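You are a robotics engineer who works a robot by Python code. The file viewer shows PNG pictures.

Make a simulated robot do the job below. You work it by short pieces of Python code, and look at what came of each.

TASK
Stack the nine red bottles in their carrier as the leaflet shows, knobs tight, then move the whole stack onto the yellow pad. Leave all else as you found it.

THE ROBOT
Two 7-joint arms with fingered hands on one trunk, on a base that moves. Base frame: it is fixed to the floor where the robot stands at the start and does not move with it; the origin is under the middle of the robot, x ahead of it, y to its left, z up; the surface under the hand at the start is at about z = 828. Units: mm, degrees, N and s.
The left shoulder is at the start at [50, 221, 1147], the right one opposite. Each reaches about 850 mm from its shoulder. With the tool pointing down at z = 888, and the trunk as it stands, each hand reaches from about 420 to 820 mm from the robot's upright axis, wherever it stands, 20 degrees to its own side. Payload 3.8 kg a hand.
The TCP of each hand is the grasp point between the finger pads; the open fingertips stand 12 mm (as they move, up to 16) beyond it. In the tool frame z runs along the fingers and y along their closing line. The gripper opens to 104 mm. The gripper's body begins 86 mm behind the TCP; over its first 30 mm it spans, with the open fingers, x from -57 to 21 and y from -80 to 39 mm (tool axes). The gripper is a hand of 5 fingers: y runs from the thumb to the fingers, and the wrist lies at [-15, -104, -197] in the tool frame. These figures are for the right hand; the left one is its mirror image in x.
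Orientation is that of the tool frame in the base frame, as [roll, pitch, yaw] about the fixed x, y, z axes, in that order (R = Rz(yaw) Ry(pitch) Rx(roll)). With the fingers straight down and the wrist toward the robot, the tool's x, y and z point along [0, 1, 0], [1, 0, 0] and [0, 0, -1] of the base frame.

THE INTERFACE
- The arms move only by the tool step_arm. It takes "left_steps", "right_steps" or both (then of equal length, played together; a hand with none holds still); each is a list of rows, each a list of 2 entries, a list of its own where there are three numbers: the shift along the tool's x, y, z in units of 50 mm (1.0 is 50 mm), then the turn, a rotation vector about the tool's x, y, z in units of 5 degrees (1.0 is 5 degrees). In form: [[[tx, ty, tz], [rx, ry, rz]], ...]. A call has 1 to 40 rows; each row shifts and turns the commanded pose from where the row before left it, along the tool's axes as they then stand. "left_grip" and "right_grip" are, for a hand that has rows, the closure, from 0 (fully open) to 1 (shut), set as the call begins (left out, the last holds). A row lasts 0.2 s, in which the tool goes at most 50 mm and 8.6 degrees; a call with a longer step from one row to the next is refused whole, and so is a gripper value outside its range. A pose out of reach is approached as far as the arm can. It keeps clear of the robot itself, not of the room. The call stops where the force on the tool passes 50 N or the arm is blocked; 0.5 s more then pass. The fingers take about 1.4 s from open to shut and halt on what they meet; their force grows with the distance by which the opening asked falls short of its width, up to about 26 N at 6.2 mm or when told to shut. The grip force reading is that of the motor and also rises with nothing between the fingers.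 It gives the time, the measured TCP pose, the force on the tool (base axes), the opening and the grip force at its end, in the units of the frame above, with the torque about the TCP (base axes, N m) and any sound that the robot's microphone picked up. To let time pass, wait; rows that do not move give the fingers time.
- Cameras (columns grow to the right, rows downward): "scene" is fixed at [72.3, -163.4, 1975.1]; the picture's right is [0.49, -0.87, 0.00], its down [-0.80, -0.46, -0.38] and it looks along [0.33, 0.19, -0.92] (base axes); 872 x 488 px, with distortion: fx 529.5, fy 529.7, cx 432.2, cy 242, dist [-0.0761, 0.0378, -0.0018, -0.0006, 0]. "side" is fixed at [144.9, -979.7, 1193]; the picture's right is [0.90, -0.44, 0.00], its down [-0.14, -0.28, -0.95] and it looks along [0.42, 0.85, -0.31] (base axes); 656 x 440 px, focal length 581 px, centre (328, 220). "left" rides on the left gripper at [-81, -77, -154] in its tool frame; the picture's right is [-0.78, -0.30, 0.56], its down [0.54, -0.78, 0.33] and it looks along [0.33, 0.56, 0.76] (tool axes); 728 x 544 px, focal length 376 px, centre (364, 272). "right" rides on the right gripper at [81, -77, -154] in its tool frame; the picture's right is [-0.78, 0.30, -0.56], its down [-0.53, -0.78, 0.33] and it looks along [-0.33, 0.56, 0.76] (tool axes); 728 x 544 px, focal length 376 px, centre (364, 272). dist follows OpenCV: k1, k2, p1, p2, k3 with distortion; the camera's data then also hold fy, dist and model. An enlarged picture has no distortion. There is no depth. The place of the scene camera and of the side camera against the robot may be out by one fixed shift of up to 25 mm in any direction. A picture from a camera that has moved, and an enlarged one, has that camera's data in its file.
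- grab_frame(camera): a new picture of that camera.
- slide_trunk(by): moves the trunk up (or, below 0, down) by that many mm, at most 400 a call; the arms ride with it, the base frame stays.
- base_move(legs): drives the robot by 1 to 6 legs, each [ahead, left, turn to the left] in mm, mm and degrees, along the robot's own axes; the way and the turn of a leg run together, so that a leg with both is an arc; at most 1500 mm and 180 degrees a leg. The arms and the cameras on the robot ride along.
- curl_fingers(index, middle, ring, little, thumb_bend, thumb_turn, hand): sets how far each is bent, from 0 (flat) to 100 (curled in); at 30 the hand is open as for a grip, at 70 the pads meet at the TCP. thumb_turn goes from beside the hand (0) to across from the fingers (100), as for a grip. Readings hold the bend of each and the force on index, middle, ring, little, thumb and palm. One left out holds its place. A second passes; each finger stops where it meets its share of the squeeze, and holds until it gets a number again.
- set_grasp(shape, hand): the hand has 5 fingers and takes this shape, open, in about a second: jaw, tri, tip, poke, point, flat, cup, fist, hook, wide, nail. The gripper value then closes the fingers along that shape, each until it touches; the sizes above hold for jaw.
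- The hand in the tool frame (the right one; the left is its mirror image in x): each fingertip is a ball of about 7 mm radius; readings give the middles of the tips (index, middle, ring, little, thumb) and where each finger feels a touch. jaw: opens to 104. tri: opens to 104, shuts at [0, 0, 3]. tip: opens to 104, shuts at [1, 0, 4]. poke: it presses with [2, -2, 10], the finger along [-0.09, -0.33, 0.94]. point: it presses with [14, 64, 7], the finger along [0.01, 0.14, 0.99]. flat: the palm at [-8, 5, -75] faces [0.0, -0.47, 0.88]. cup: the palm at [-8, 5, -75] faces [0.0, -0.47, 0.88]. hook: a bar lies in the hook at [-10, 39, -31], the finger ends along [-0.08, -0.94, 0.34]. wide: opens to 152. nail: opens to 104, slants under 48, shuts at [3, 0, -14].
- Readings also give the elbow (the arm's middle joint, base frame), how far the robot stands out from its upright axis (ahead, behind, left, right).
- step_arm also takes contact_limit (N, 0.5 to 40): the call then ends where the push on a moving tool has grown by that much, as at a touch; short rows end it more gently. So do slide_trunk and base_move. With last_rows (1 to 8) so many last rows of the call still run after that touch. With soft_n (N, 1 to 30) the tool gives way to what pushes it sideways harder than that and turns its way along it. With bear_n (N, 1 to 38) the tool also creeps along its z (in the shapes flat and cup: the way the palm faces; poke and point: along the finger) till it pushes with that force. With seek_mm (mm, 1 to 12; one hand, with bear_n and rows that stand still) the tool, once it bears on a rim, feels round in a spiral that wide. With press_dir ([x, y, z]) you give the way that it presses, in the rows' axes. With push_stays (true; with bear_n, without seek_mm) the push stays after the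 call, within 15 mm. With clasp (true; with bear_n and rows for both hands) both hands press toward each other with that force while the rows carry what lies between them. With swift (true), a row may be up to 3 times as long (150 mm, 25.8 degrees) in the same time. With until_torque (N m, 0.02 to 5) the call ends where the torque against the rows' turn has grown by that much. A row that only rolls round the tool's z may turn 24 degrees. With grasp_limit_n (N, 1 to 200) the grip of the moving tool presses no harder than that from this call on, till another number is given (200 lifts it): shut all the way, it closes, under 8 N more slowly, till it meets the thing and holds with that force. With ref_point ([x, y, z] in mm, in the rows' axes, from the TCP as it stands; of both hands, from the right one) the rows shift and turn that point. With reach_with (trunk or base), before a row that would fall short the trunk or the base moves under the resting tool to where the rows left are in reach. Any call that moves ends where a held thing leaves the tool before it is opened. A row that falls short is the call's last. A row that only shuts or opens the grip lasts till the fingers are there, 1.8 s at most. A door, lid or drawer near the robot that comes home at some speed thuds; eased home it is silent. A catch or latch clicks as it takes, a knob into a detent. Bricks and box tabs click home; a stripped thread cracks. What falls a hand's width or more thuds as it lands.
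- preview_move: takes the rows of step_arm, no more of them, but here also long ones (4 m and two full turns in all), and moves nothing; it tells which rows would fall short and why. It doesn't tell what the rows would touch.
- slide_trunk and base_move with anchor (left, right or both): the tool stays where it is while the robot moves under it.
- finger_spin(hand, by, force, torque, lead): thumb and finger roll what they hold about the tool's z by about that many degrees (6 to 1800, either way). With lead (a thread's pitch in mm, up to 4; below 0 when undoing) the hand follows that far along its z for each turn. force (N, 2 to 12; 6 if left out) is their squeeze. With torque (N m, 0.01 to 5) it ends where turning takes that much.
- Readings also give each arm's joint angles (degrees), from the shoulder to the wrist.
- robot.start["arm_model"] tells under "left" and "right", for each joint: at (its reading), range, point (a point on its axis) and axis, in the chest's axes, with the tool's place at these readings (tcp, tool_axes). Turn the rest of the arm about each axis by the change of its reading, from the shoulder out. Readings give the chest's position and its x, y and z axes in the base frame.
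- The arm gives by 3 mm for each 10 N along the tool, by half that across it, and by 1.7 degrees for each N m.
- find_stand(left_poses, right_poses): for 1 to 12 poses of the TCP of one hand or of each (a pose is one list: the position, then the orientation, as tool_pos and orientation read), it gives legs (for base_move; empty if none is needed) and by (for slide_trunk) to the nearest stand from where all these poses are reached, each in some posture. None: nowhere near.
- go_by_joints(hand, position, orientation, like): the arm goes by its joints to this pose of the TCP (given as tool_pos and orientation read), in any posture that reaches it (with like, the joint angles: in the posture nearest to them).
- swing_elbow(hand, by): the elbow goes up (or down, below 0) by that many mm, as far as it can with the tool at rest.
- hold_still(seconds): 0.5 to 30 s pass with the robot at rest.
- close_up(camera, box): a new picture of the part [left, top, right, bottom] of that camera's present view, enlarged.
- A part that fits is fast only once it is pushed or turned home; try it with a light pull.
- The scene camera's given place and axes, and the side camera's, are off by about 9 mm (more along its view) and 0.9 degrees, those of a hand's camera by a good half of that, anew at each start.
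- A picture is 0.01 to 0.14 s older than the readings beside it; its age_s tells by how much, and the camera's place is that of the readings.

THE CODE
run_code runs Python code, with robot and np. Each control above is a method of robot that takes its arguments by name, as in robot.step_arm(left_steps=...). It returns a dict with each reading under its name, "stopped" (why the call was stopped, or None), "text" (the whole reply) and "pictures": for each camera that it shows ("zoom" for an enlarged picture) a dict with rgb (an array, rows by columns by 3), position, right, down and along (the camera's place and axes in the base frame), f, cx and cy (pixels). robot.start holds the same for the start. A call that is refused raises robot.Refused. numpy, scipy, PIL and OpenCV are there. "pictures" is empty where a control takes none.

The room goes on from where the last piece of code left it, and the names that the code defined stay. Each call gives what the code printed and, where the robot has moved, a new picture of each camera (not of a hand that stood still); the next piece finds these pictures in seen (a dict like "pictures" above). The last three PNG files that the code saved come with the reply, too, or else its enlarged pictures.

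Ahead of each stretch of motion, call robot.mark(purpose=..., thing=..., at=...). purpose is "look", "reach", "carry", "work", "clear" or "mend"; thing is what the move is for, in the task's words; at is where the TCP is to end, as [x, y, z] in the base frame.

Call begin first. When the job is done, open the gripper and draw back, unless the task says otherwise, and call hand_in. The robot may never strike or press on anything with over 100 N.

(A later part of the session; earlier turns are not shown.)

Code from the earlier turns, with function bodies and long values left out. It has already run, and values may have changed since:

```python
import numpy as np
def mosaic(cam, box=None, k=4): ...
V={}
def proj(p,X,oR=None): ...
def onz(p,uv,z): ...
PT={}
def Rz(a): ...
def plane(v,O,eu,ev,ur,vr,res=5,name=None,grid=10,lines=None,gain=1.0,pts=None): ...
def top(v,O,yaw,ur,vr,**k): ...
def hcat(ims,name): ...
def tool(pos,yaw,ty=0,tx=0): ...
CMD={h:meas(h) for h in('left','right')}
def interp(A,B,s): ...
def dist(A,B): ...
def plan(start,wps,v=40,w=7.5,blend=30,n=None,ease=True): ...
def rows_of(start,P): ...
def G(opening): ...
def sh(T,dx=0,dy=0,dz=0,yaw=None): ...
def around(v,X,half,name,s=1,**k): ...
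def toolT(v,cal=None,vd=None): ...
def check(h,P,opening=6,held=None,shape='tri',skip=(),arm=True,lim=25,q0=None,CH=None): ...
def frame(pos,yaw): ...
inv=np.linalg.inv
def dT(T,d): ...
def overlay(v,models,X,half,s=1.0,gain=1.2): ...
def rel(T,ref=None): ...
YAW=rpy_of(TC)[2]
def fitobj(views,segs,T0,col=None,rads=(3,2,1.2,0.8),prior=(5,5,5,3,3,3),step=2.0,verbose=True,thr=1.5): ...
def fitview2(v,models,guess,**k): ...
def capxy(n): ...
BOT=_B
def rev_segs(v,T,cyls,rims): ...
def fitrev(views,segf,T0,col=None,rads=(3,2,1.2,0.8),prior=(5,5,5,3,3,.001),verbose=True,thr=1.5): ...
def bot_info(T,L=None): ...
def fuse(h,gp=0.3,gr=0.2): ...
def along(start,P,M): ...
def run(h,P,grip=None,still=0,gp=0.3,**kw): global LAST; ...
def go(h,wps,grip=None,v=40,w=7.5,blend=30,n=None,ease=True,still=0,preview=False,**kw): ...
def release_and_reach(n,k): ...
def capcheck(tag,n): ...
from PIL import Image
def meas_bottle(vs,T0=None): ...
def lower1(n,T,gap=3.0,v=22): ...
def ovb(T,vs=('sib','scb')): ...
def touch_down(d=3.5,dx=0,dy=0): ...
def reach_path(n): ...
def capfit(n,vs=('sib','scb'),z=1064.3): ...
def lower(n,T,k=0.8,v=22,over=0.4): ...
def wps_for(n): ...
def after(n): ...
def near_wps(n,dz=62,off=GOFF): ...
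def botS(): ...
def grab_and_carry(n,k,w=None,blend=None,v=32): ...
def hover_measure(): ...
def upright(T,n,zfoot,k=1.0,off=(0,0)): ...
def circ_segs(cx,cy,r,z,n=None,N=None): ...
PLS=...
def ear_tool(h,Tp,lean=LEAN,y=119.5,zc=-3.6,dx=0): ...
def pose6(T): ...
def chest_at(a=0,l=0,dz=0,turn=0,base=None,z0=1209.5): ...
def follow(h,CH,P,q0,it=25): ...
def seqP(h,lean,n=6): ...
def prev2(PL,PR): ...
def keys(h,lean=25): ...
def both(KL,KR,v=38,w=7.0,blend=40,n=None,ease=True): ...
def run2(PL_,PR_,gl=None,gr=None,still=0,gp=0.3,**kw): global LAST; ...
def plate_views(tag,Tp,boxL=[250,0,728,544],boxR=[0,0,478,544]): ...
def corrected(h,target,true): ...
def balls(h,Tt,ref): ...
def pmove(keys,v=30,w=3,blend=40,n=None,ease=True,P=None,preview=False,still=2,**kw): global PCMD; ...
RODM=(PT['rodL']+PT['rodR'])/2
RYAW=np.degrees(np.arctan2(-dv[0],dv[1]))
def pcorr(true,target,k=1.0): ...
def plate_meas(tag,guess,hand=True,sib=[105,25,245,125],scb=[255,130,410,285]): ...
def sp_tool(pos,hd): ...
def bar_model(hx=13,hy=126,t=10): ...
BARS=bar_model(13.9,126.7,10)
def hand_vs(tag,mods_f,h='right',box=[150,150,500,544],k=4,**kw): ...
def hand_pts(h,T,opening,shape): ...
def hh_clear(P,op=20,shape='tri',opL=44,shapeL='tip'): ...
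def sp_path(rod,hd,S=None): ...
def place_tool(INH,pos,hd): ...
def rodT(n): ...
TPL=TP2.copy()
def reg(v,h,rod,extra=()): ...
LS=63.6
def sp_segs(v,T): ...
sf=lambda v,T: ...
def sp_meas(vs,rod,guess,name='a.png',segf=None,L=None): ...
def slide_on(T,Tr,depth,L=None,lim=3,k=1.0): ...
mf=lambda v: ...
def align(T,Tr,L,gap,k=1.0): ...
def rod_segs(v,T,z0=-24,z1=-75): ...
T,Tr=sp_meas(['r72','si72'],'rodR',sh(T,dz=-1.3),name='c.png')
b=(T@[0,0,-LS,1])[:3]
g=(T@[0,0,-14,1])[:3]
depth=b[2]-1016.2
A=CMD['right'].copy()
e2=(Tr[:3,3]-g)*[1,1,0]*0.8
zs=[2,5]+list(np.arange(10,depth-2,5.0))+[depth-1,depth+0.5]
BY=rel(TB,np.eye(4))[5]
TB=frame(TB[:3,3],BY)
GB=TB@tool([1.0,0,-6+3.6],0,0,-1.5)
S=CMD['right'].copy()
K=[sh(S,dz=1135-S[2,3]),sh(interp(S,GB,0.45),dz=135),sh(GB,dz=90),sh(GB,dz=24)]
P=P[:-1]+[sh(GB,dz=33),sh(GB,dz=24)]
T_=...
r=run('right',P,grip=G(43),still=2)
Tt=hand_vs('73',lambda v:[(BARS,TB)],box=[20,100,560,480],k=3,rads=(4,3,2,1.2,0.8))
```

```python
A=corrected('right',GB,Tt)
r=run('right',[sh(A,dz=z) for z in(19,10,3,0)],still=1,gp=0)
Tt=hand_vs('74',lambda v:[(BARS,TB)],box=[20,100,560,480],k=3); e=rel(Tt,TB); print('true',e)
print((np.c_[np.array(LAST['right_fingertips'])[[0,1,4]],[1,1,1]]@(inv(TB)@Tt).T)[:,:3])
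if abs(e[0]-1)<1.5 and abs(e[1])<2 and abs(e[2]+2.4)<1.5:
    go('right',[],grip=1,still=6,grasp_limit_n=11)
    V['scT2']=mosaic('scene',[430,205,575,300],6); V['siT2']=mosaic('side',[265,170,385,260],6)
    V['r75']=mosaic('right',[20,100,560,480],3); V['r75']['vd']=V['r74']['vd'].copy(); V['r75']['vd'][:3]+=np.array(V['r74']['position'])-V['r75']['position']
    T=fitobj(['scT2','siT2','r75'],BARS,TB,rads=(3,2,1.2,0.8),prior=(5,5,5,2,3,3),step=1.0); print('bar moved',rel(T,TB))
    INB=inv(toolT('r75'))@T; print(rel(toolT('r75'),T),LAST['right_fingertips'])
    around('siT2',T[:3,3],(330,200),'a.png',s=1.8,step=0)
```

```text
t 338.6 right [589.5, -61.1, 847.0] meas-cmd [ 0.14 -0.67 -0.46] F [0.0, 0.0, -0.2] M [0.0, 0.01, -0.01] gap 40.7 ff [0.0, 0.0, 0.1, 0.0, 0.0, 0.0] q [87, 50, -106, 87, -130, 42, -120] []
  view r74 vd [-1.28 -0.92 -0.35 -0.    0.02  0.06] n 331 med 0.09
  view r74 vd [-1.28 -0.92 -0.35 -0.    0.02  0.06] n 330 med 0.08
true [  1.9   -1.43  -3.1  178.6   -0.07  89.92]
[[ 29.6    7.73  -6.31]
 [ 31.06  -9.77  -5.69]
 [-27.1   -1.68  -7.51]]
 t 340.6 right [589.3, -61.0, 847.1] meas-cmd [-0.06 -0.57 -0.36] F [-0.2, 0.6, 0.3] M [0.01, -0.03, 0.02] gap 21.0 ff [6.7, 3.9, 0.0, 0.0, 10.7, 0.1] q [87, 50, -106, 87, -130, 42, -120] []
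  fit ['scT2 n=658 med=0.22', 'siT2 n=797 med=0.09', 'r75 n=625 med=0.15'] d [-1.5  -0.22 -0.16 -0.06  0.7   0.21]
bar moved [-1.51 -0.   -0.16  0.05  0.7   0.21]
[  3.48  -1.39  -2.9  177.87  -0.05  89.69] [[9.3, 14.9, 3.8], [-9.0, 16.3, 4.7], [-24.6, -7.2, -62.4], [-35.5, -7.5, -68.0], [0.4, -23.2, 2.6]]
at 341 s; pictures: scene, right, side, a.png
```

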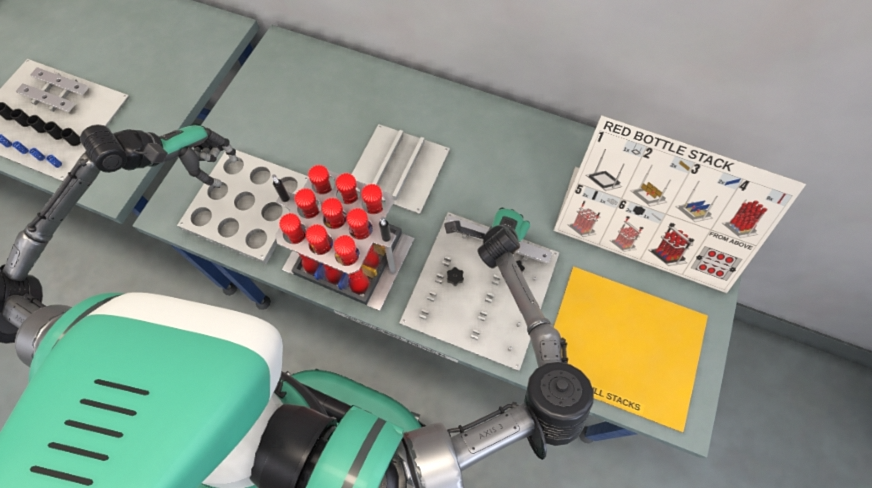

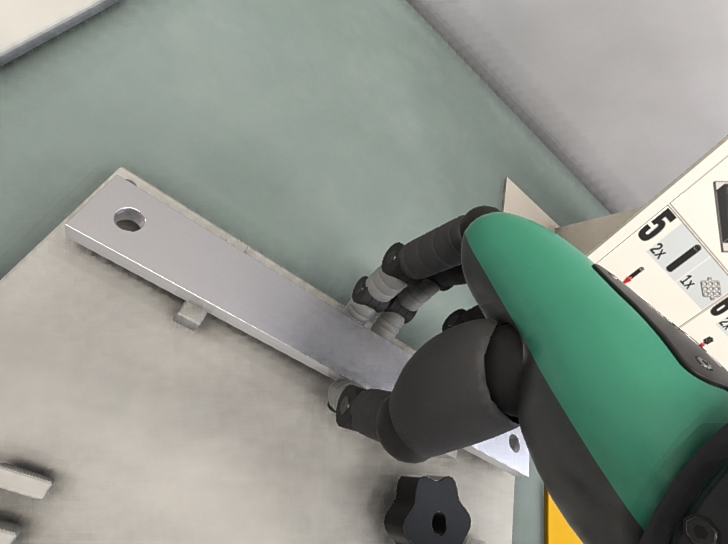

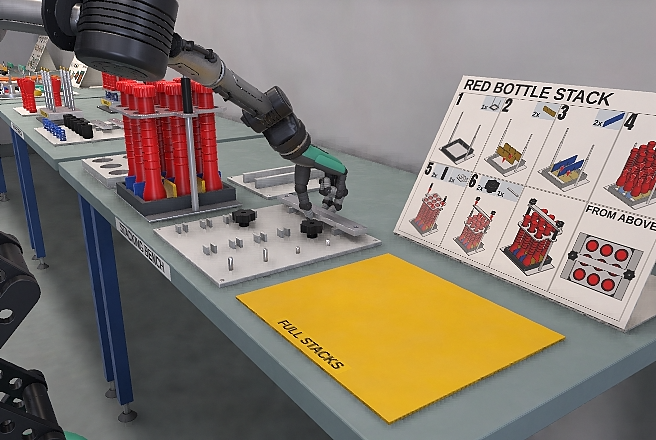

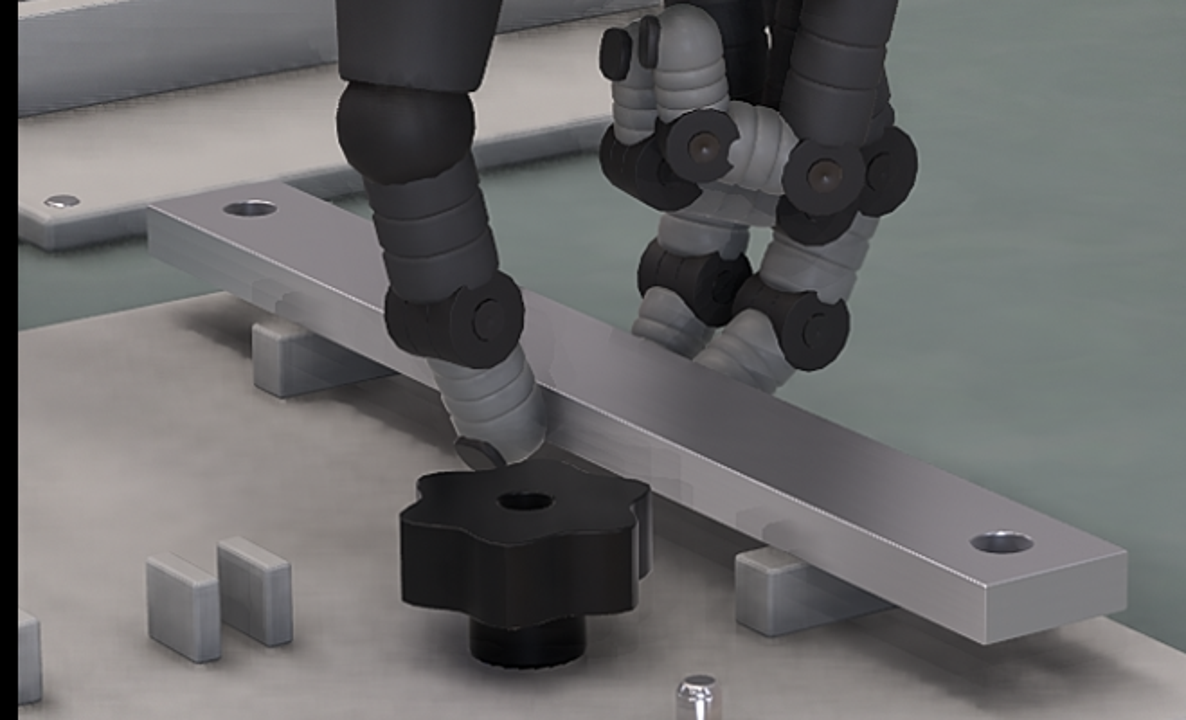

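```python
BSEAT=frame([RODM[0]-0.4,RODM[1]+0.15,1090],RYAW)
robot.mark(purpose="carry",thing="bar",at=list((BSEAT@inv(INB))[:3,3]))
S=CMD['right'].copy()
r=run('right',[sh(S,dz=z) for z in(3,10,22,30)],still=2,gp=0)
V['scT2']=mosaic('scene',[430,195,575,290],6); V['siT2']=mosaic('side',[265,160,385,250],6)
T=fitobj(['scT2','siT2'],BARS,sh(T,dz=30),rads=(4,3,2,1.2,0.8),prior=(5,5,5,3,3,3),step=1.0); print('bar',rel(T,TB))
Tt=hand_vs('76',lambda v:[(BARS,T)],box=[20,100,560,500],k=3); print(rel(Tt,T),r['right_mean force'])
hcat([overlay('siT2',[(BARS,T)],T[:3,3],(330,200),s=1.2),overlay('r76',[(BARS,T)],(T@[0,20,0,1])[:3],(800,560),s=0.5)],'a.png')
```

```text
t 341.9 right [588.4, -61.5, 876.9] meas-cmd [-0.96 -1.07 -0.56] F [0.3, -0.3, -1.8] M [0.01, 0.01, -0.02] gap 20.9 ff [6.4, 4.1, 0.0, 0.1, 10.5, 0.1] q [90, 51, -106, 90, -127, 44, -122] []
  fit ['scT2 n=679 med=0.17', 'siT2 n=806 med=0.13'] d [-0.16  0.39 -0.73 -0.98 -0.48  0.39]
bar [-1.61  0.41 29.1  -0.99  0.37  0.59]
  view r76 vd [-0.32 -0.6   0.06  0.03  0.01 -0.01] n 313 med 0.10
  view r76 vd [-0.33 -0.6   0.07  0.03  0.01 -0.01] n 315 med 0.10
[  3.22  -0.61  -2.15 178.23  -1.19  89.33] [-0.13, -0.34, -1.69]
at 342 s; pictures: scene, right, side, a.png
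```

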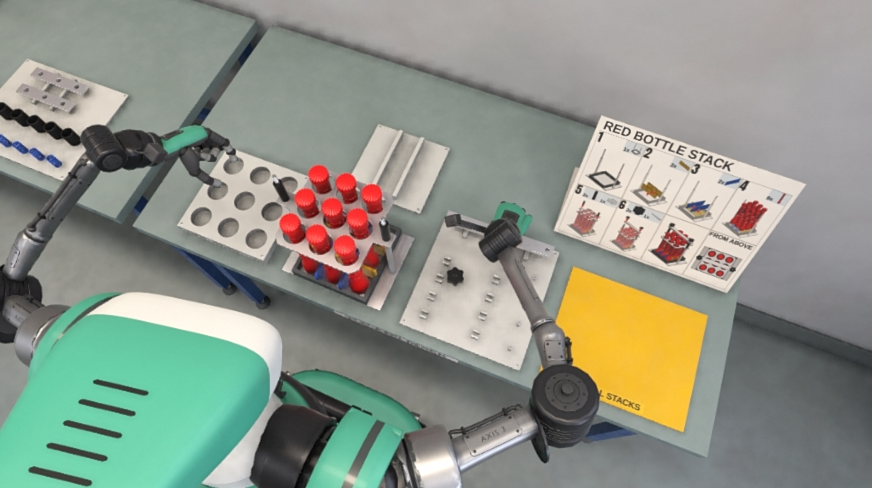

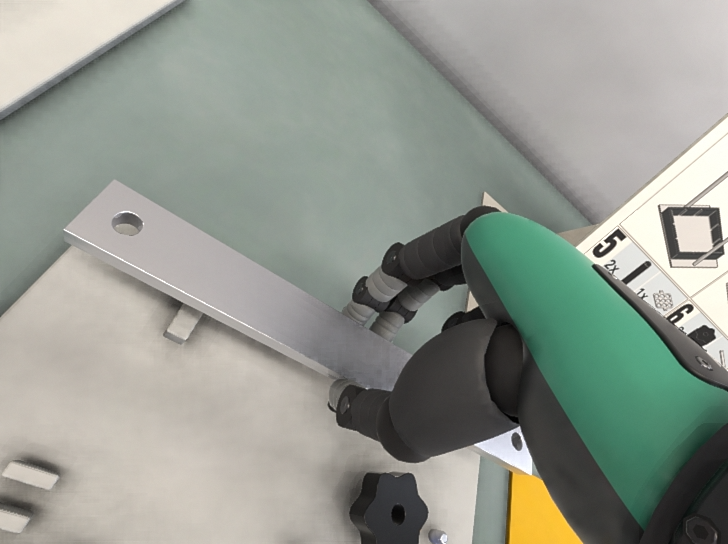

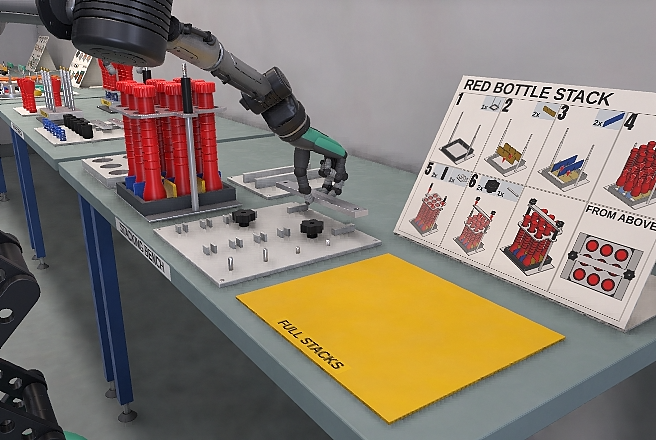

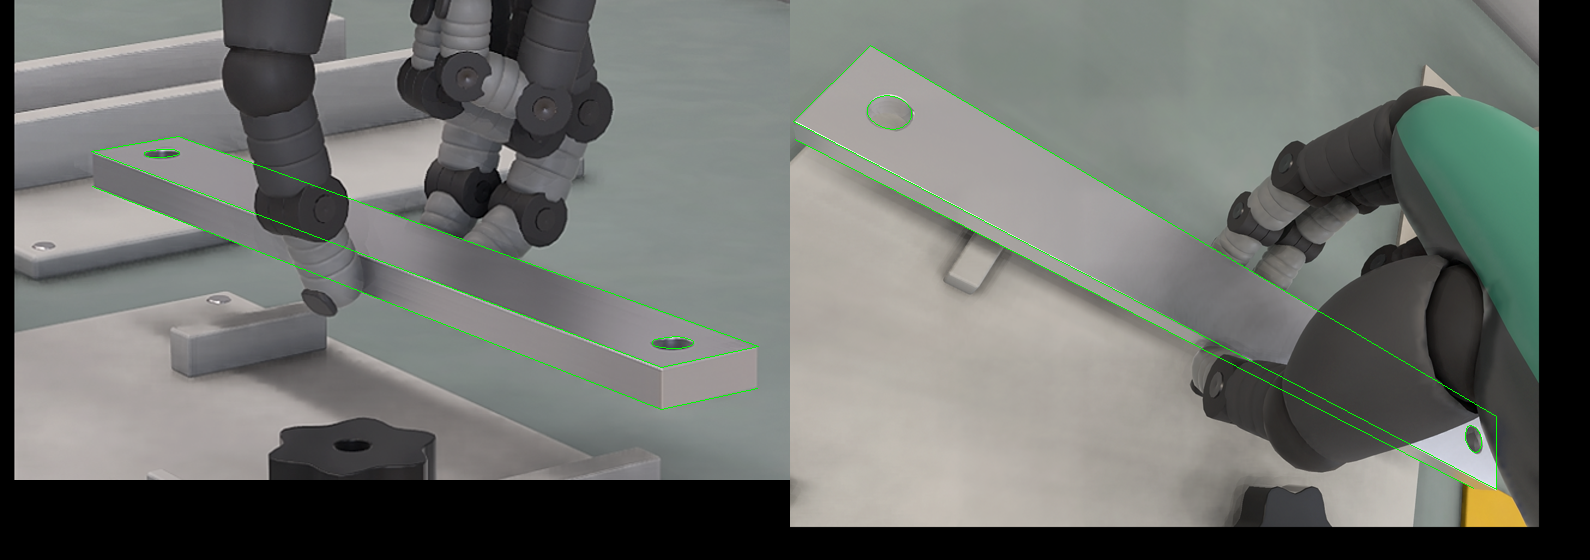

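```python
INB=inv(Tt)@T
H=sh(BSEAT,dz=1106.3+10+14-1090)@inv(INB); S=CMD['right'].copy()
K1=sh(interp(S,H,0.12),dz=0); K1[2,3]=1150
K=[K1,sh(H,dz=1150-H[2,3]),H]
P=go('right',K,v=32,blend=[80,18],preview=True)
barS=[list((INB@[x,y,-5,1])[:3])+[7] for x in(-9,9) for y in np.linspace(-122,122,21)]
for T_ in P: print(np.round(rel(T_)[:3]),end=' ')
check('right',[S]+P,21,held=barS,lim=25); print(hh_clear(P+[sh(H,dz=-40)]))
```

```text
20 every row is in reach
[ 164. -305.   36.] [ 162. -302.   62.] [ 160. -298.   93.] [ 158. -294.  124.] [ 156. -289.  155.] [ 154. -285.  185.] [ 152. -281.  216.] [ 148. -274.  246.] [ 140. -259.  272.] [ 128. -237.  289.] [ 114. -210.  296.] [ 100. -183.  297.] [  85. -155.  297.] [  71. -128.  297.] [  56. -100.  297.] [ 41. -73. 297.] [ 27. -45. 297.] [ 12. -18. 297.] [  3.  -1. 286.] [  3.  -1. 275.]   check right rows 21 joint margin 29 q_end [ 123.   16.  -96.  106. -102.   84.  -87.] [((12.5, 20.0), ('held', 'rodLup')), ((12.5, 20.0), ('held', 'rodRup'))]
76
at 342 s; pictures: scene, side
```

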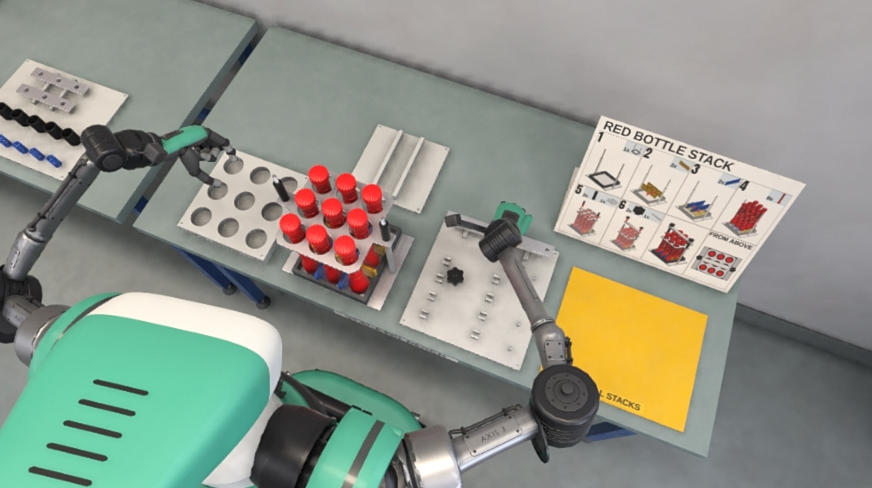

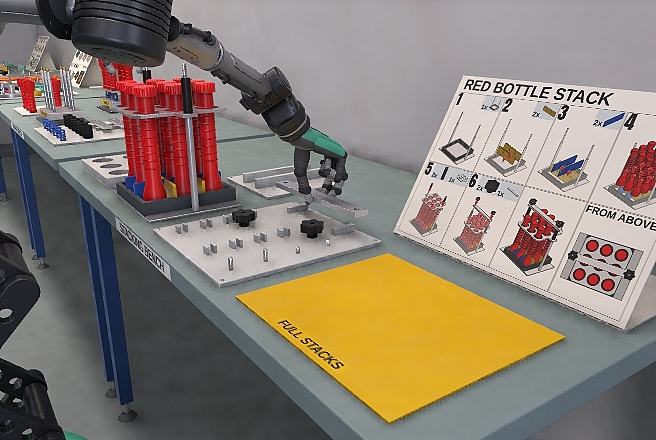

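```python
r=run('right',P,still=3)
V['l77']=mosaic('left',[480,0,728,400],4)
def rod_top_segs(v,T): return rev_segs(v,T,[(4.0,-21,-25),(3.8,-2,-19)],[])
def sp_on(v,n): return (rev_segs(v,frame([*PT[n][:2],1079.8],YAW),[(8.75,-3,-60)],[]),frame([*PT[n][:2],1079.8],YAW))
def regs(v,h):
    V[v].pop('vd',None)
    return fitview2(v,[(PLS,TPL)]+[(rod_top_segs(v,rodT(n))*4,rodT(n)) for n in('rodL','rodR')],CMD[h])
regs('l77','left'); VDL=V['l77']['vd'].copy(); POSL=np.array(V['l77']['position'])
def bar_meas(tag,guess,vs=('sc','si','l')):
    V['si'+tag]=mosaic('side',[115,20,224,110],6); V['sc'+tag]=mosaic('scene',[255,150,400,260],6)
    if 'l' in vs:
        V['l'+tag]=mosaic('left',[480,0,728,300],4); V['l'+tag]['vd']=VDL.copy(); V['l'+tag]['vd'][:3]+=POSL-V['l'+tag]['position']
    T=fitobj([v+tag for v in vs],BARS,guess,rads=(4,3,2,1.2,0.8),prior=(5,5,5,3,3,3),step=1.0); print('bar vs seat',rel(T,BSEAT))
    for n,s in(('rodL',1),('rodR',-1)): print('  hole bottom - rod top',n,(inv(BSEAT)@T@[0,s*112.9,-10,1])[:3]-[0,s*112.97,1106.3-1090])
    RM=[(rod_top_segs('si'+tag,sh(rodT(n),-0.4,0.15)),sh(rodT(n),-0.4,0.15)) for n in('rodL','rodR')]
    ims=[overlay('si'+tag,[(BARS,T)]+RM,T[:3,3]-[0,0,15],(230,170),s=1.6),overlay('sc'+tag,[(BARS,T)],T[:3,3],(420,280),s=0.95)]
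    if 'l' in vs: ims.append(overlay('l'+tag,[(BARS,T)],(T@[0,105,-5,1])[:3],(270,270),s=1.0))
    hcat(ims,'a.png'); return T
T=bar_meas('77',CMD['right']@INB)
```

```text
t 346.8 right [390.4, 222.3, 1127.1] meas-cmd [ 0.29 -0.63 -1.05] F [-0.4, 0.3, -2.3] M [0.0, 0.01, -0.01] gap 20.4 ff [7.4, 3.6, 0.0, 0.1, 10.8, 0.0] q [118, 17, -92, 106, -106, 87, -88] []
  view l77 vd [ 0.66 -1.72 -0.24 -0.08  0.09 -0.02] n 450 med 0.13
  view l77 vd [ 0.63 -1.72 -0.22 -0.08  0.08 -0.02] n 452 med 0.14
  fit ['sc77 n=403 med=0.22', 'si77 n=762 med=0.12', 'l77 n=226 med=0.23'] d [-0.14  0.33 -0.84  0.78 -0.05  0.08]
bar vs seat [-0.03  0.14 39.15  0.83 -0.09  0.12]
  hole bottom - rod top rodL [-0.25  0.2  14.49]
  hole bottom - rod top rodR [ 0.22  0.37 11.21]
at 347 s; pictures: scene, right, side
```

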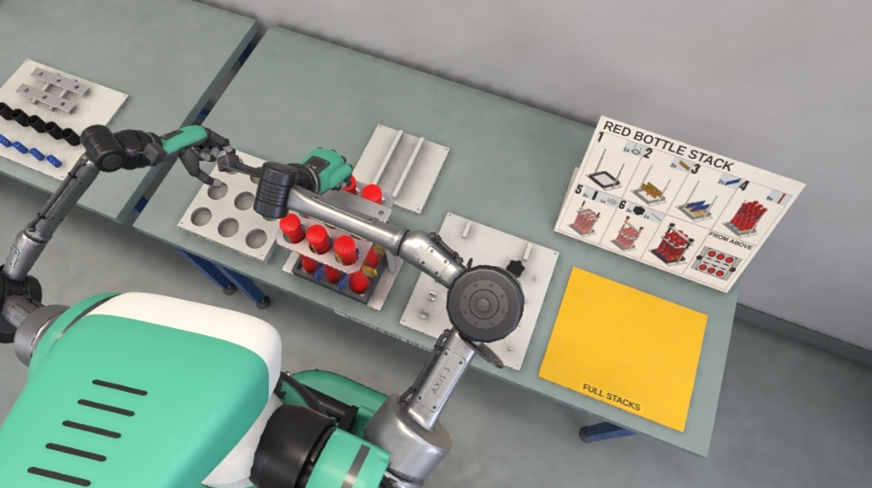

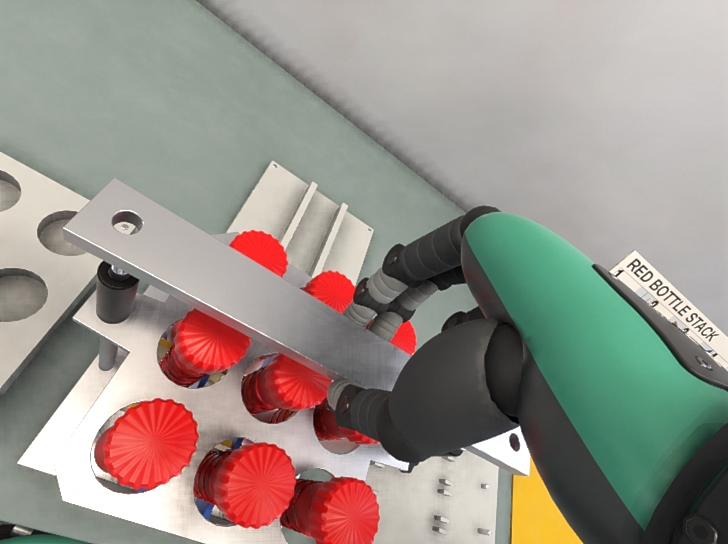

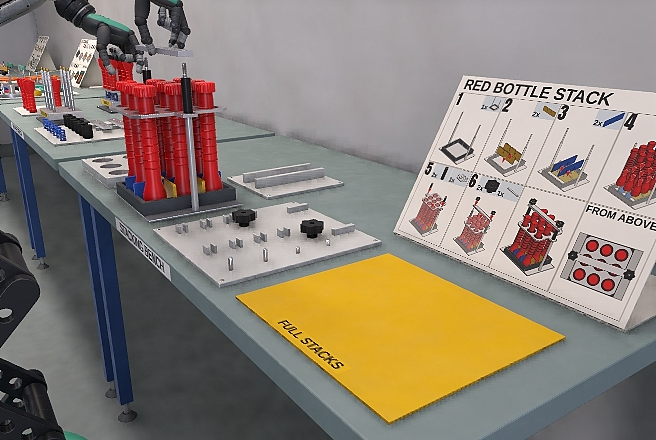

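```python
def hcat(ims,name):
    W_=sum(i.width for i in ims);H_=max(i.height for i in ims); o=Image.new('RGB',(W_,H_)); x=0
    for i in ims: o.paste(i,(x,0)); x+=i.width
    if W_>1900: o=o.resize((1900,int(H_*1900/W_)),Image.LANCZOS)
    o.save(name); return o
tg=sh(BSEAT,dz=1106.3+10+2.2-1090)@dT(np.eye(4),np.array([0,0,0,0.2,0,0]))
A=tg@inv(T)@CMD['right']
r=run('right',[sh(A,dz=4),sh(A,dz=1),A],still=2,gp=0)
T=bar_meas('78',tg)
```

```text
t 347.8 right [389.7, 222.8, 1117.5] meas-cmd [-0.55  0.22  0.31] F [-0.1, -0.7, -1.6] M [0.03, 0.0, 0.05] gap 20.4 ff [7.5, 3.5, 0.1, 0.1, 11.0, 0.0] q [118, 16, -93, 106, -106, 87, -88] []
  fit ['sc78 n=328 med=0.18', 'si78 n=746 med=0.11', 'l78 n=247 med=0.14'] d [-0.36  0.06  0.55 -0.22 -0.13 -0.01]
bar vs seat [-0.35  0.1  29.05 -0.04 -0.11 -0.01]
  hole bottom - rod top rodL [-0.31  0.02  2.69]
  hole bottom - rod top rodR [-0.36  0.16  2.82]
at 348 s; pictures: scene, right, side, a.png
```

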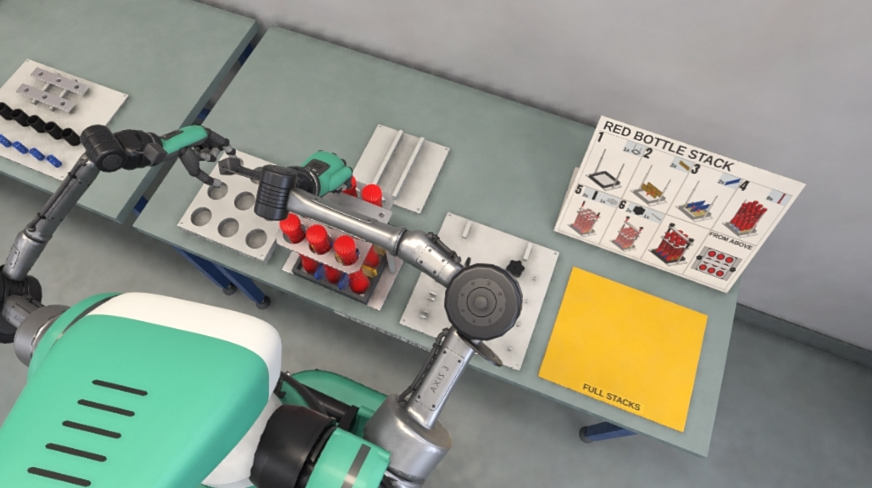

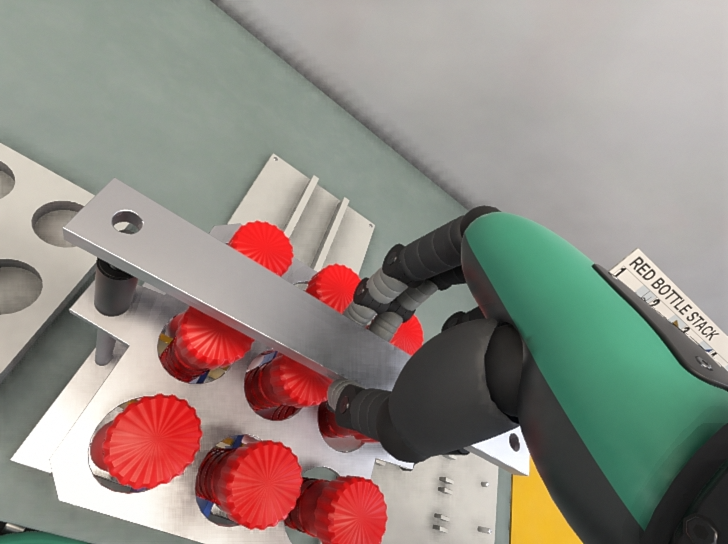

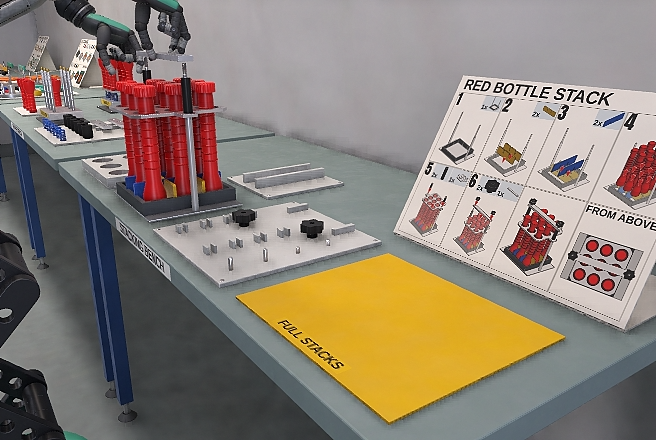

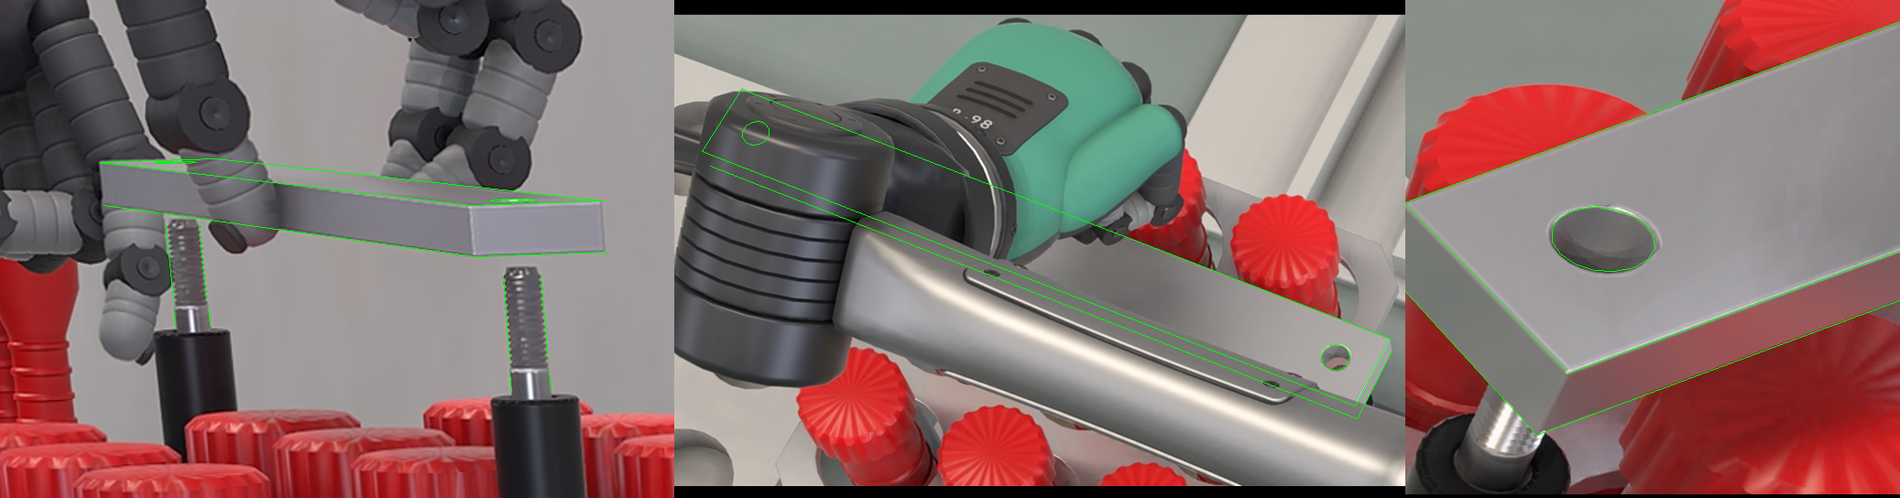

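```python
A=sh(CMD['right'],*(Rz(YAW)@[0.25,0,0]))
r=run('right',[sh(A,dz=-z) for z in(1.5,4,7,10)],still=1,gp=0,contact_limit=3)
T=bar_meas('79',sh(T,dz=-10))
e=rel(T,BSEAT)
if not r['stopped'] and abs(e[3])<0.8:
    h=e[2]; d=-(BSEAT[:3,:3]@[e[0],e[1],0])*0.7; A=sh(CMD['right'],*d)
    r=run('right',[sh(A,dz=-z) for z in(3,7,11,14,h-2,h+0.4)],still=2,gp=0,contact_limit=3.5)
    print(r.get('right_mean force'))
    T=bar_meas('80',sh(T,dz=-h))
```

```text
t 349.0 right [389.7, 222.1, 1107.6] meas-cmd [-0.79 -0.55  0.41] F [-0.6, -0.3, -3.0] M [0.02, 0.0, 0.02] gap 20.4 ff [7.5, 3.5, 0.1, 0.0, 10.9, 0.0] q [117, 16, -94, 107, -107, 87, -87] []
  fit ['sc79 n=333 med=0.22', 'si79 n=758 med=0.14', 'l79 n=268 med=0.15'] d [ 0.11  0.41  0.35 -0.03  0.01  0.08]
bar vs seat [-0.19  0.5  19.4  -0.07 -0.09  0.07]
  hole bottom - rod top rodL [-0.31  0.42 -7.03]
  hole bottom - rod top rodR [-0.04  0.56 -6.77]
 t 350.8 right [390.3, 223.9, 1092.2] meas-cmd [-0.4   1.56  0.03] F [-0.4, -1.0, -2.1] M [0.01, -0.01, -0.04] gap 21.6 ff [7.3, 3.7, 0.0, 0.0, 11.2, 0.1] q [116, 16, -95, 108, -109, 86, -86] ["stopped in row 6 (right hand): the force on the tool changed by as much as was asked; the commanded pose now lies on the row's line, as far along as the tool got"]
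None
  fit ['sc80 n=341 med=0.43', 'si80 n=359 med=0.26', 'l80 n=138 med=0.19'] d [-1.92  0.51 -0.05 -0.43 -0.94 -0.3 ]
bar vs seat [-2.03  1.24 -0.05 -0.61 -0.97 -0.23]
  hole bottom - rod top rodL [ -1.39   1.06 -27.54]
  hole bottom - rod top rodR [ -2.34   1.21 -25.15]
at 351 s; pictures: scene, right, side, a.png
```

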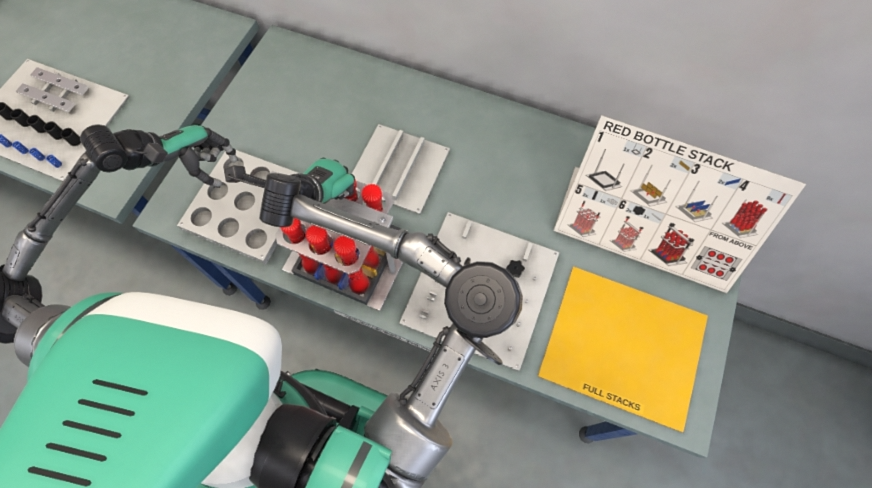

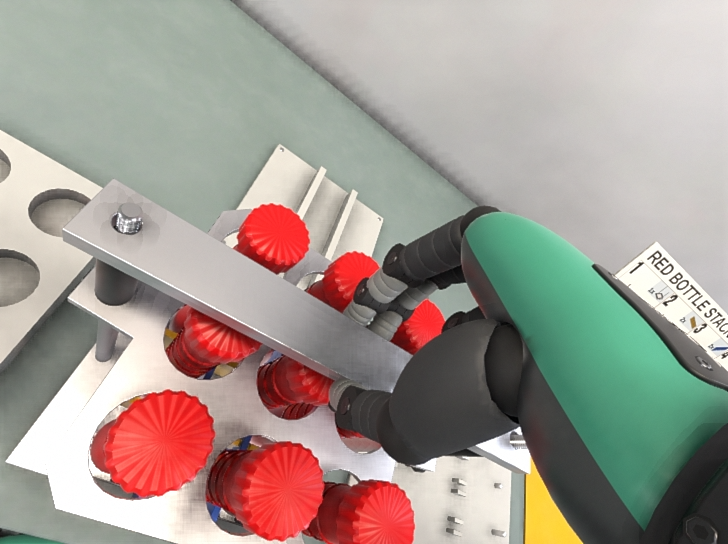

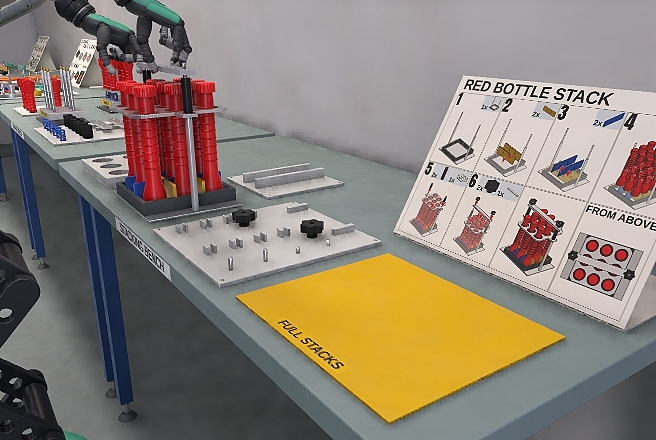

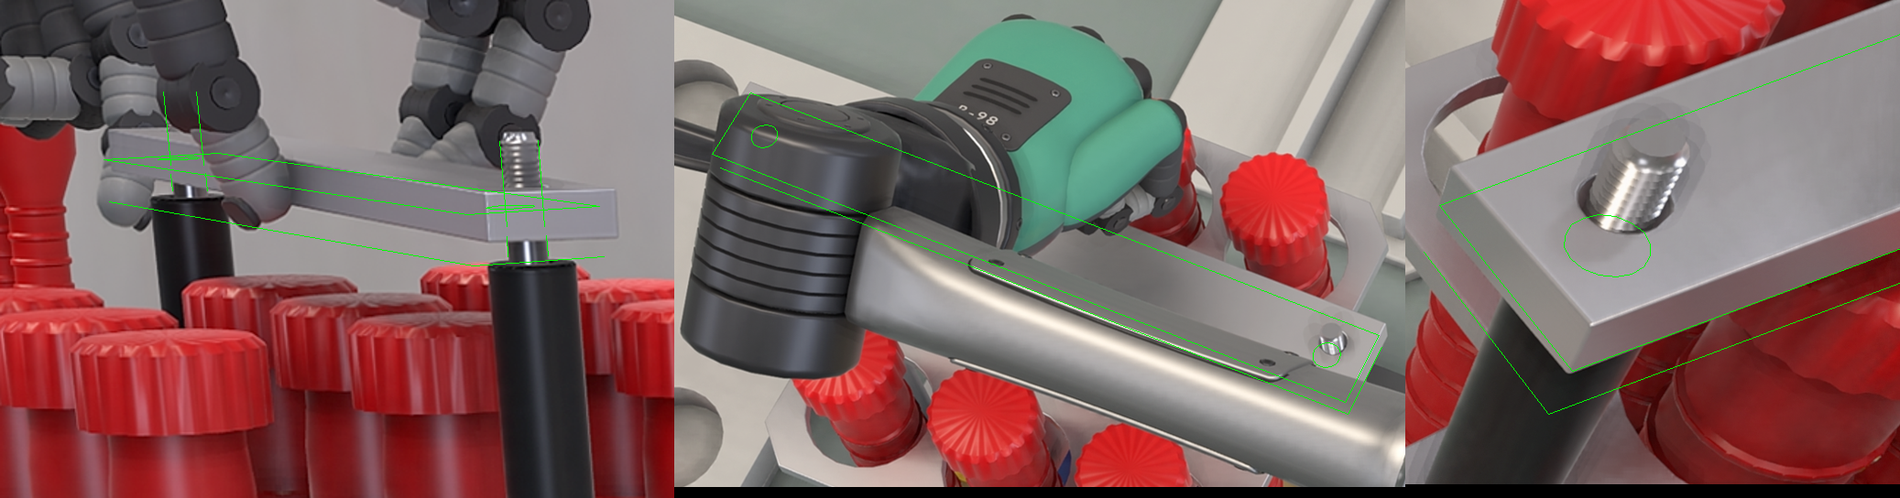

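```python
T=bar_meas('80',sh(BSEAT,dz=4.5))
```

```text
fit ['sc80 n=357 med=0.19', 'si80 n=760 med=0.16', 'l80 n=295 med=0.08'] d [ 0.62  0.28  0.63 -0.16  0.7   0.37]
bar vs seat [ 0.65  0.2   5.13 -0.07  0.71  0.37]
  hole bottom - rod top rodL [ -0.21   0.12 -21.3 ]
  hole bottom - rod top rodR [  1.26   0.26 -21.04]
at 351 s; pictures: a.png
```

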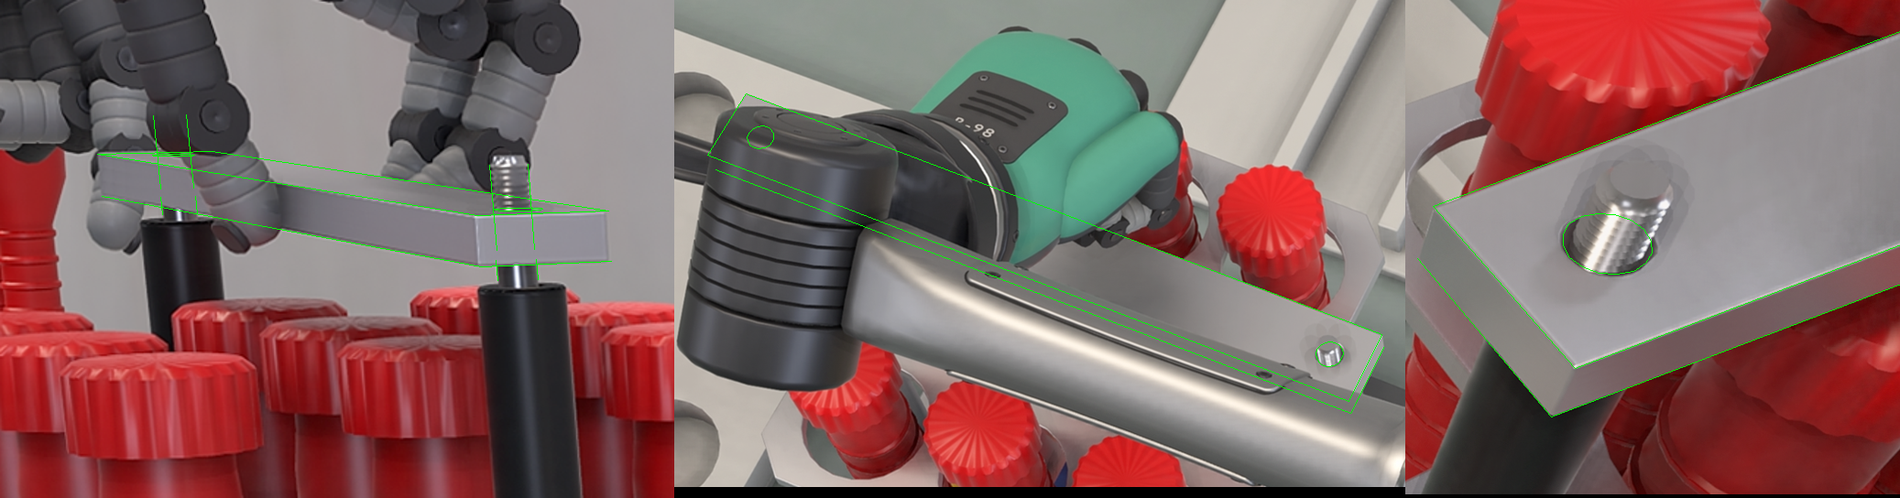

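```python
A=sh(CMD['right'],*(Rz(YAW)@[-0.4,-0.2,0]))
r=run('right',[sh(A,dz=-z) for z in(2,4,5.6)],still=2,gp=0,contact_limit=5)
print(r.get('right_mean force'))
T=bar_meas('81',sh(T,dz=-5.2))
```

```text
t 351.9 right [389.1, 222.6, 1088.2] meas-cmd [-1.26  0.55  1.63] F [1.0, -0.4, -1.1] M [0.0, -0.04, 0.0] gap 21.6 ff [7.9, 3.7, 0.0, 0.0, 11.1, 0.1] q [115, 16, -96, 108, -110, 86, -86] []
[0.49, 0.31, -1.91]
  fit ['sc81 n=394 med=0.22', 'si81 n=722 med=0.16', 'l81 n=302 med=0.10'] d [-0.92 -0.36  0.17  0.04 -0.06 -0.24]
bar vs seat [-0.31 -0.04  0.1  -0.03  0.64  0.13]
  hole bottom - rod top rodL [ -0.68  -0.11 -26.26]
  hole bottom - rod top rodR [ -0.17   0.03 -26.14]
at 352 s; pictures: scene, right, side, a.png
```

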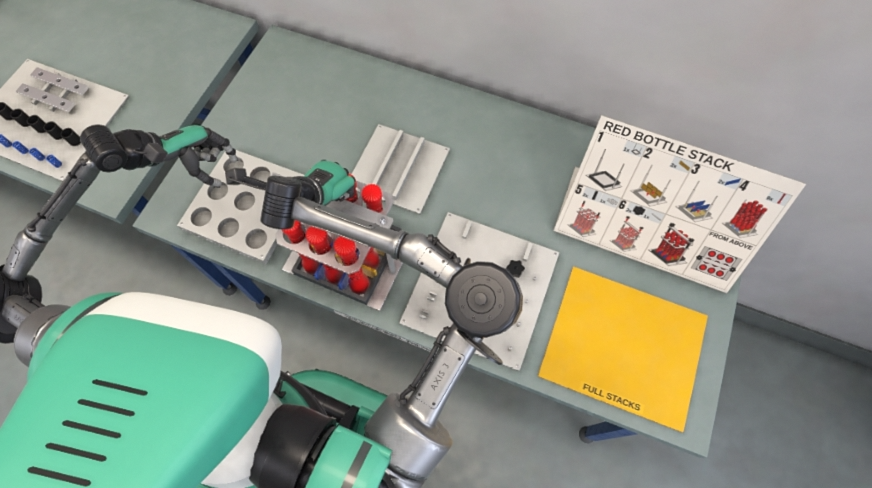

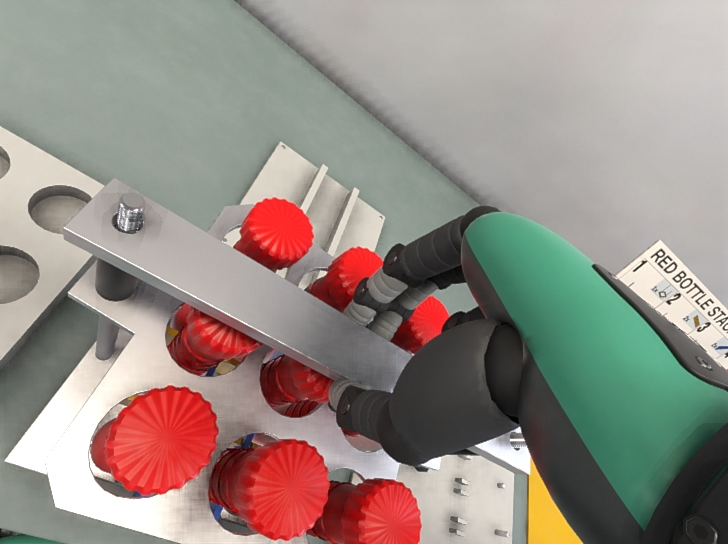

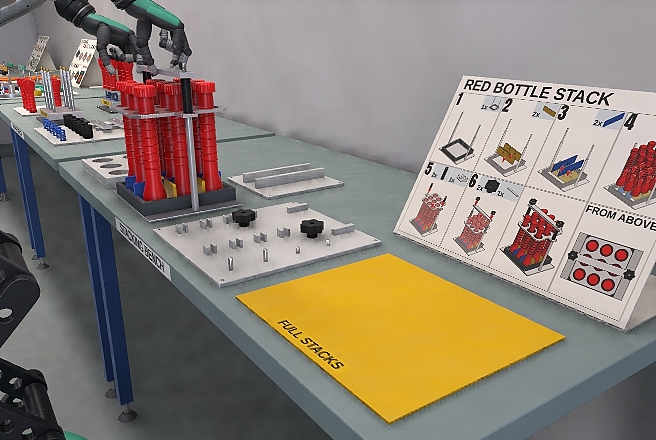

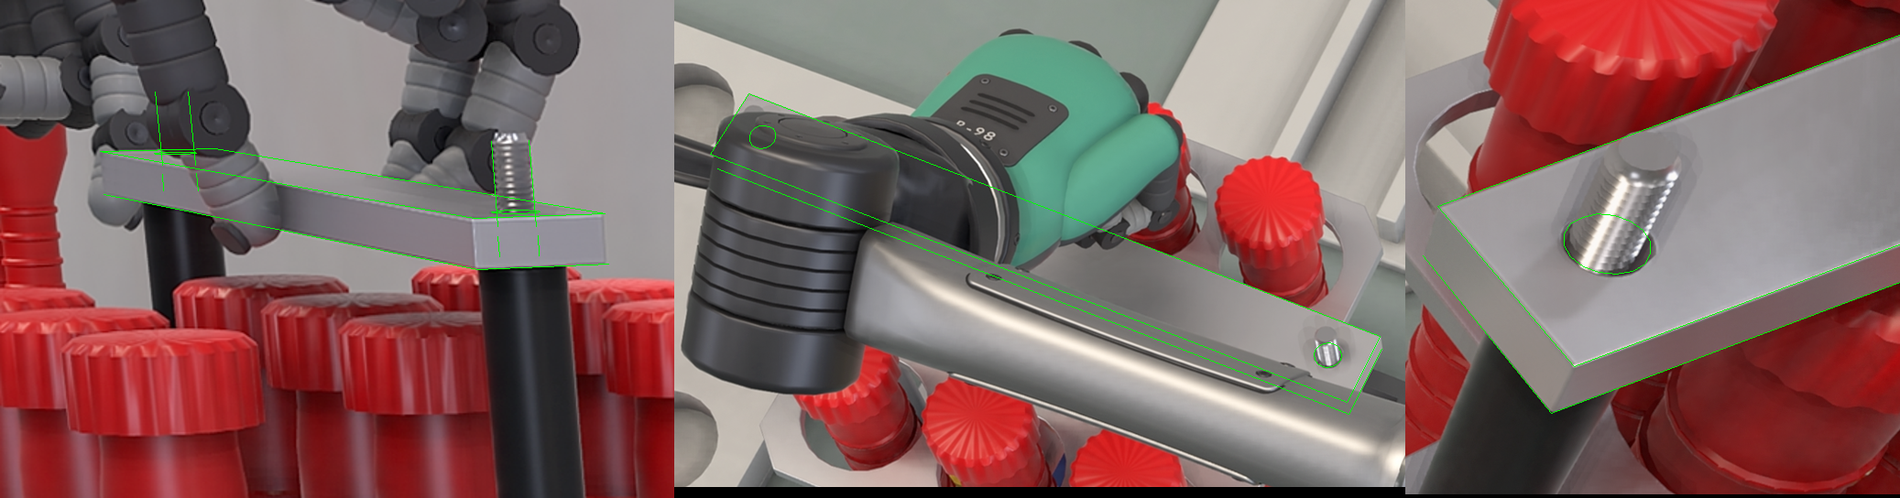

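```python
V['scK']=mosaic('scene',[430,230,575,311],6); V['siK']=mosaic('side',[220,190,340,262],6)
k2=onz('scK',proj('scK',np.array([546,-134,853.3])),853.3)
ims=[top('scT',PT['knob1'],0,(-28,28),(-28,28),res=10,grid=10,gain=1.8),top('scK',np.array([546,-134,853.3]),0,(-35,35),(-28,28),res=10,grid=10,gain=1.8),top('r59',PT['knob2'],0,(-28,28),(-28,28),res=10,grid=10,gain=1.8)]
hcat(ims,'a.png')
ims=[plane('si67',PT['rodR'],V['si67']['right'],[0,0,-1],(-10,10),(-2,26),res=22,grid=5),around('siK',PT['knob1']-[0,0,12],(90,75),None,s=4,step=0,gain=1.8)]
hcat(ims,'b.png')
```

```text
at 352 s; pictures: a.png, b.png
```

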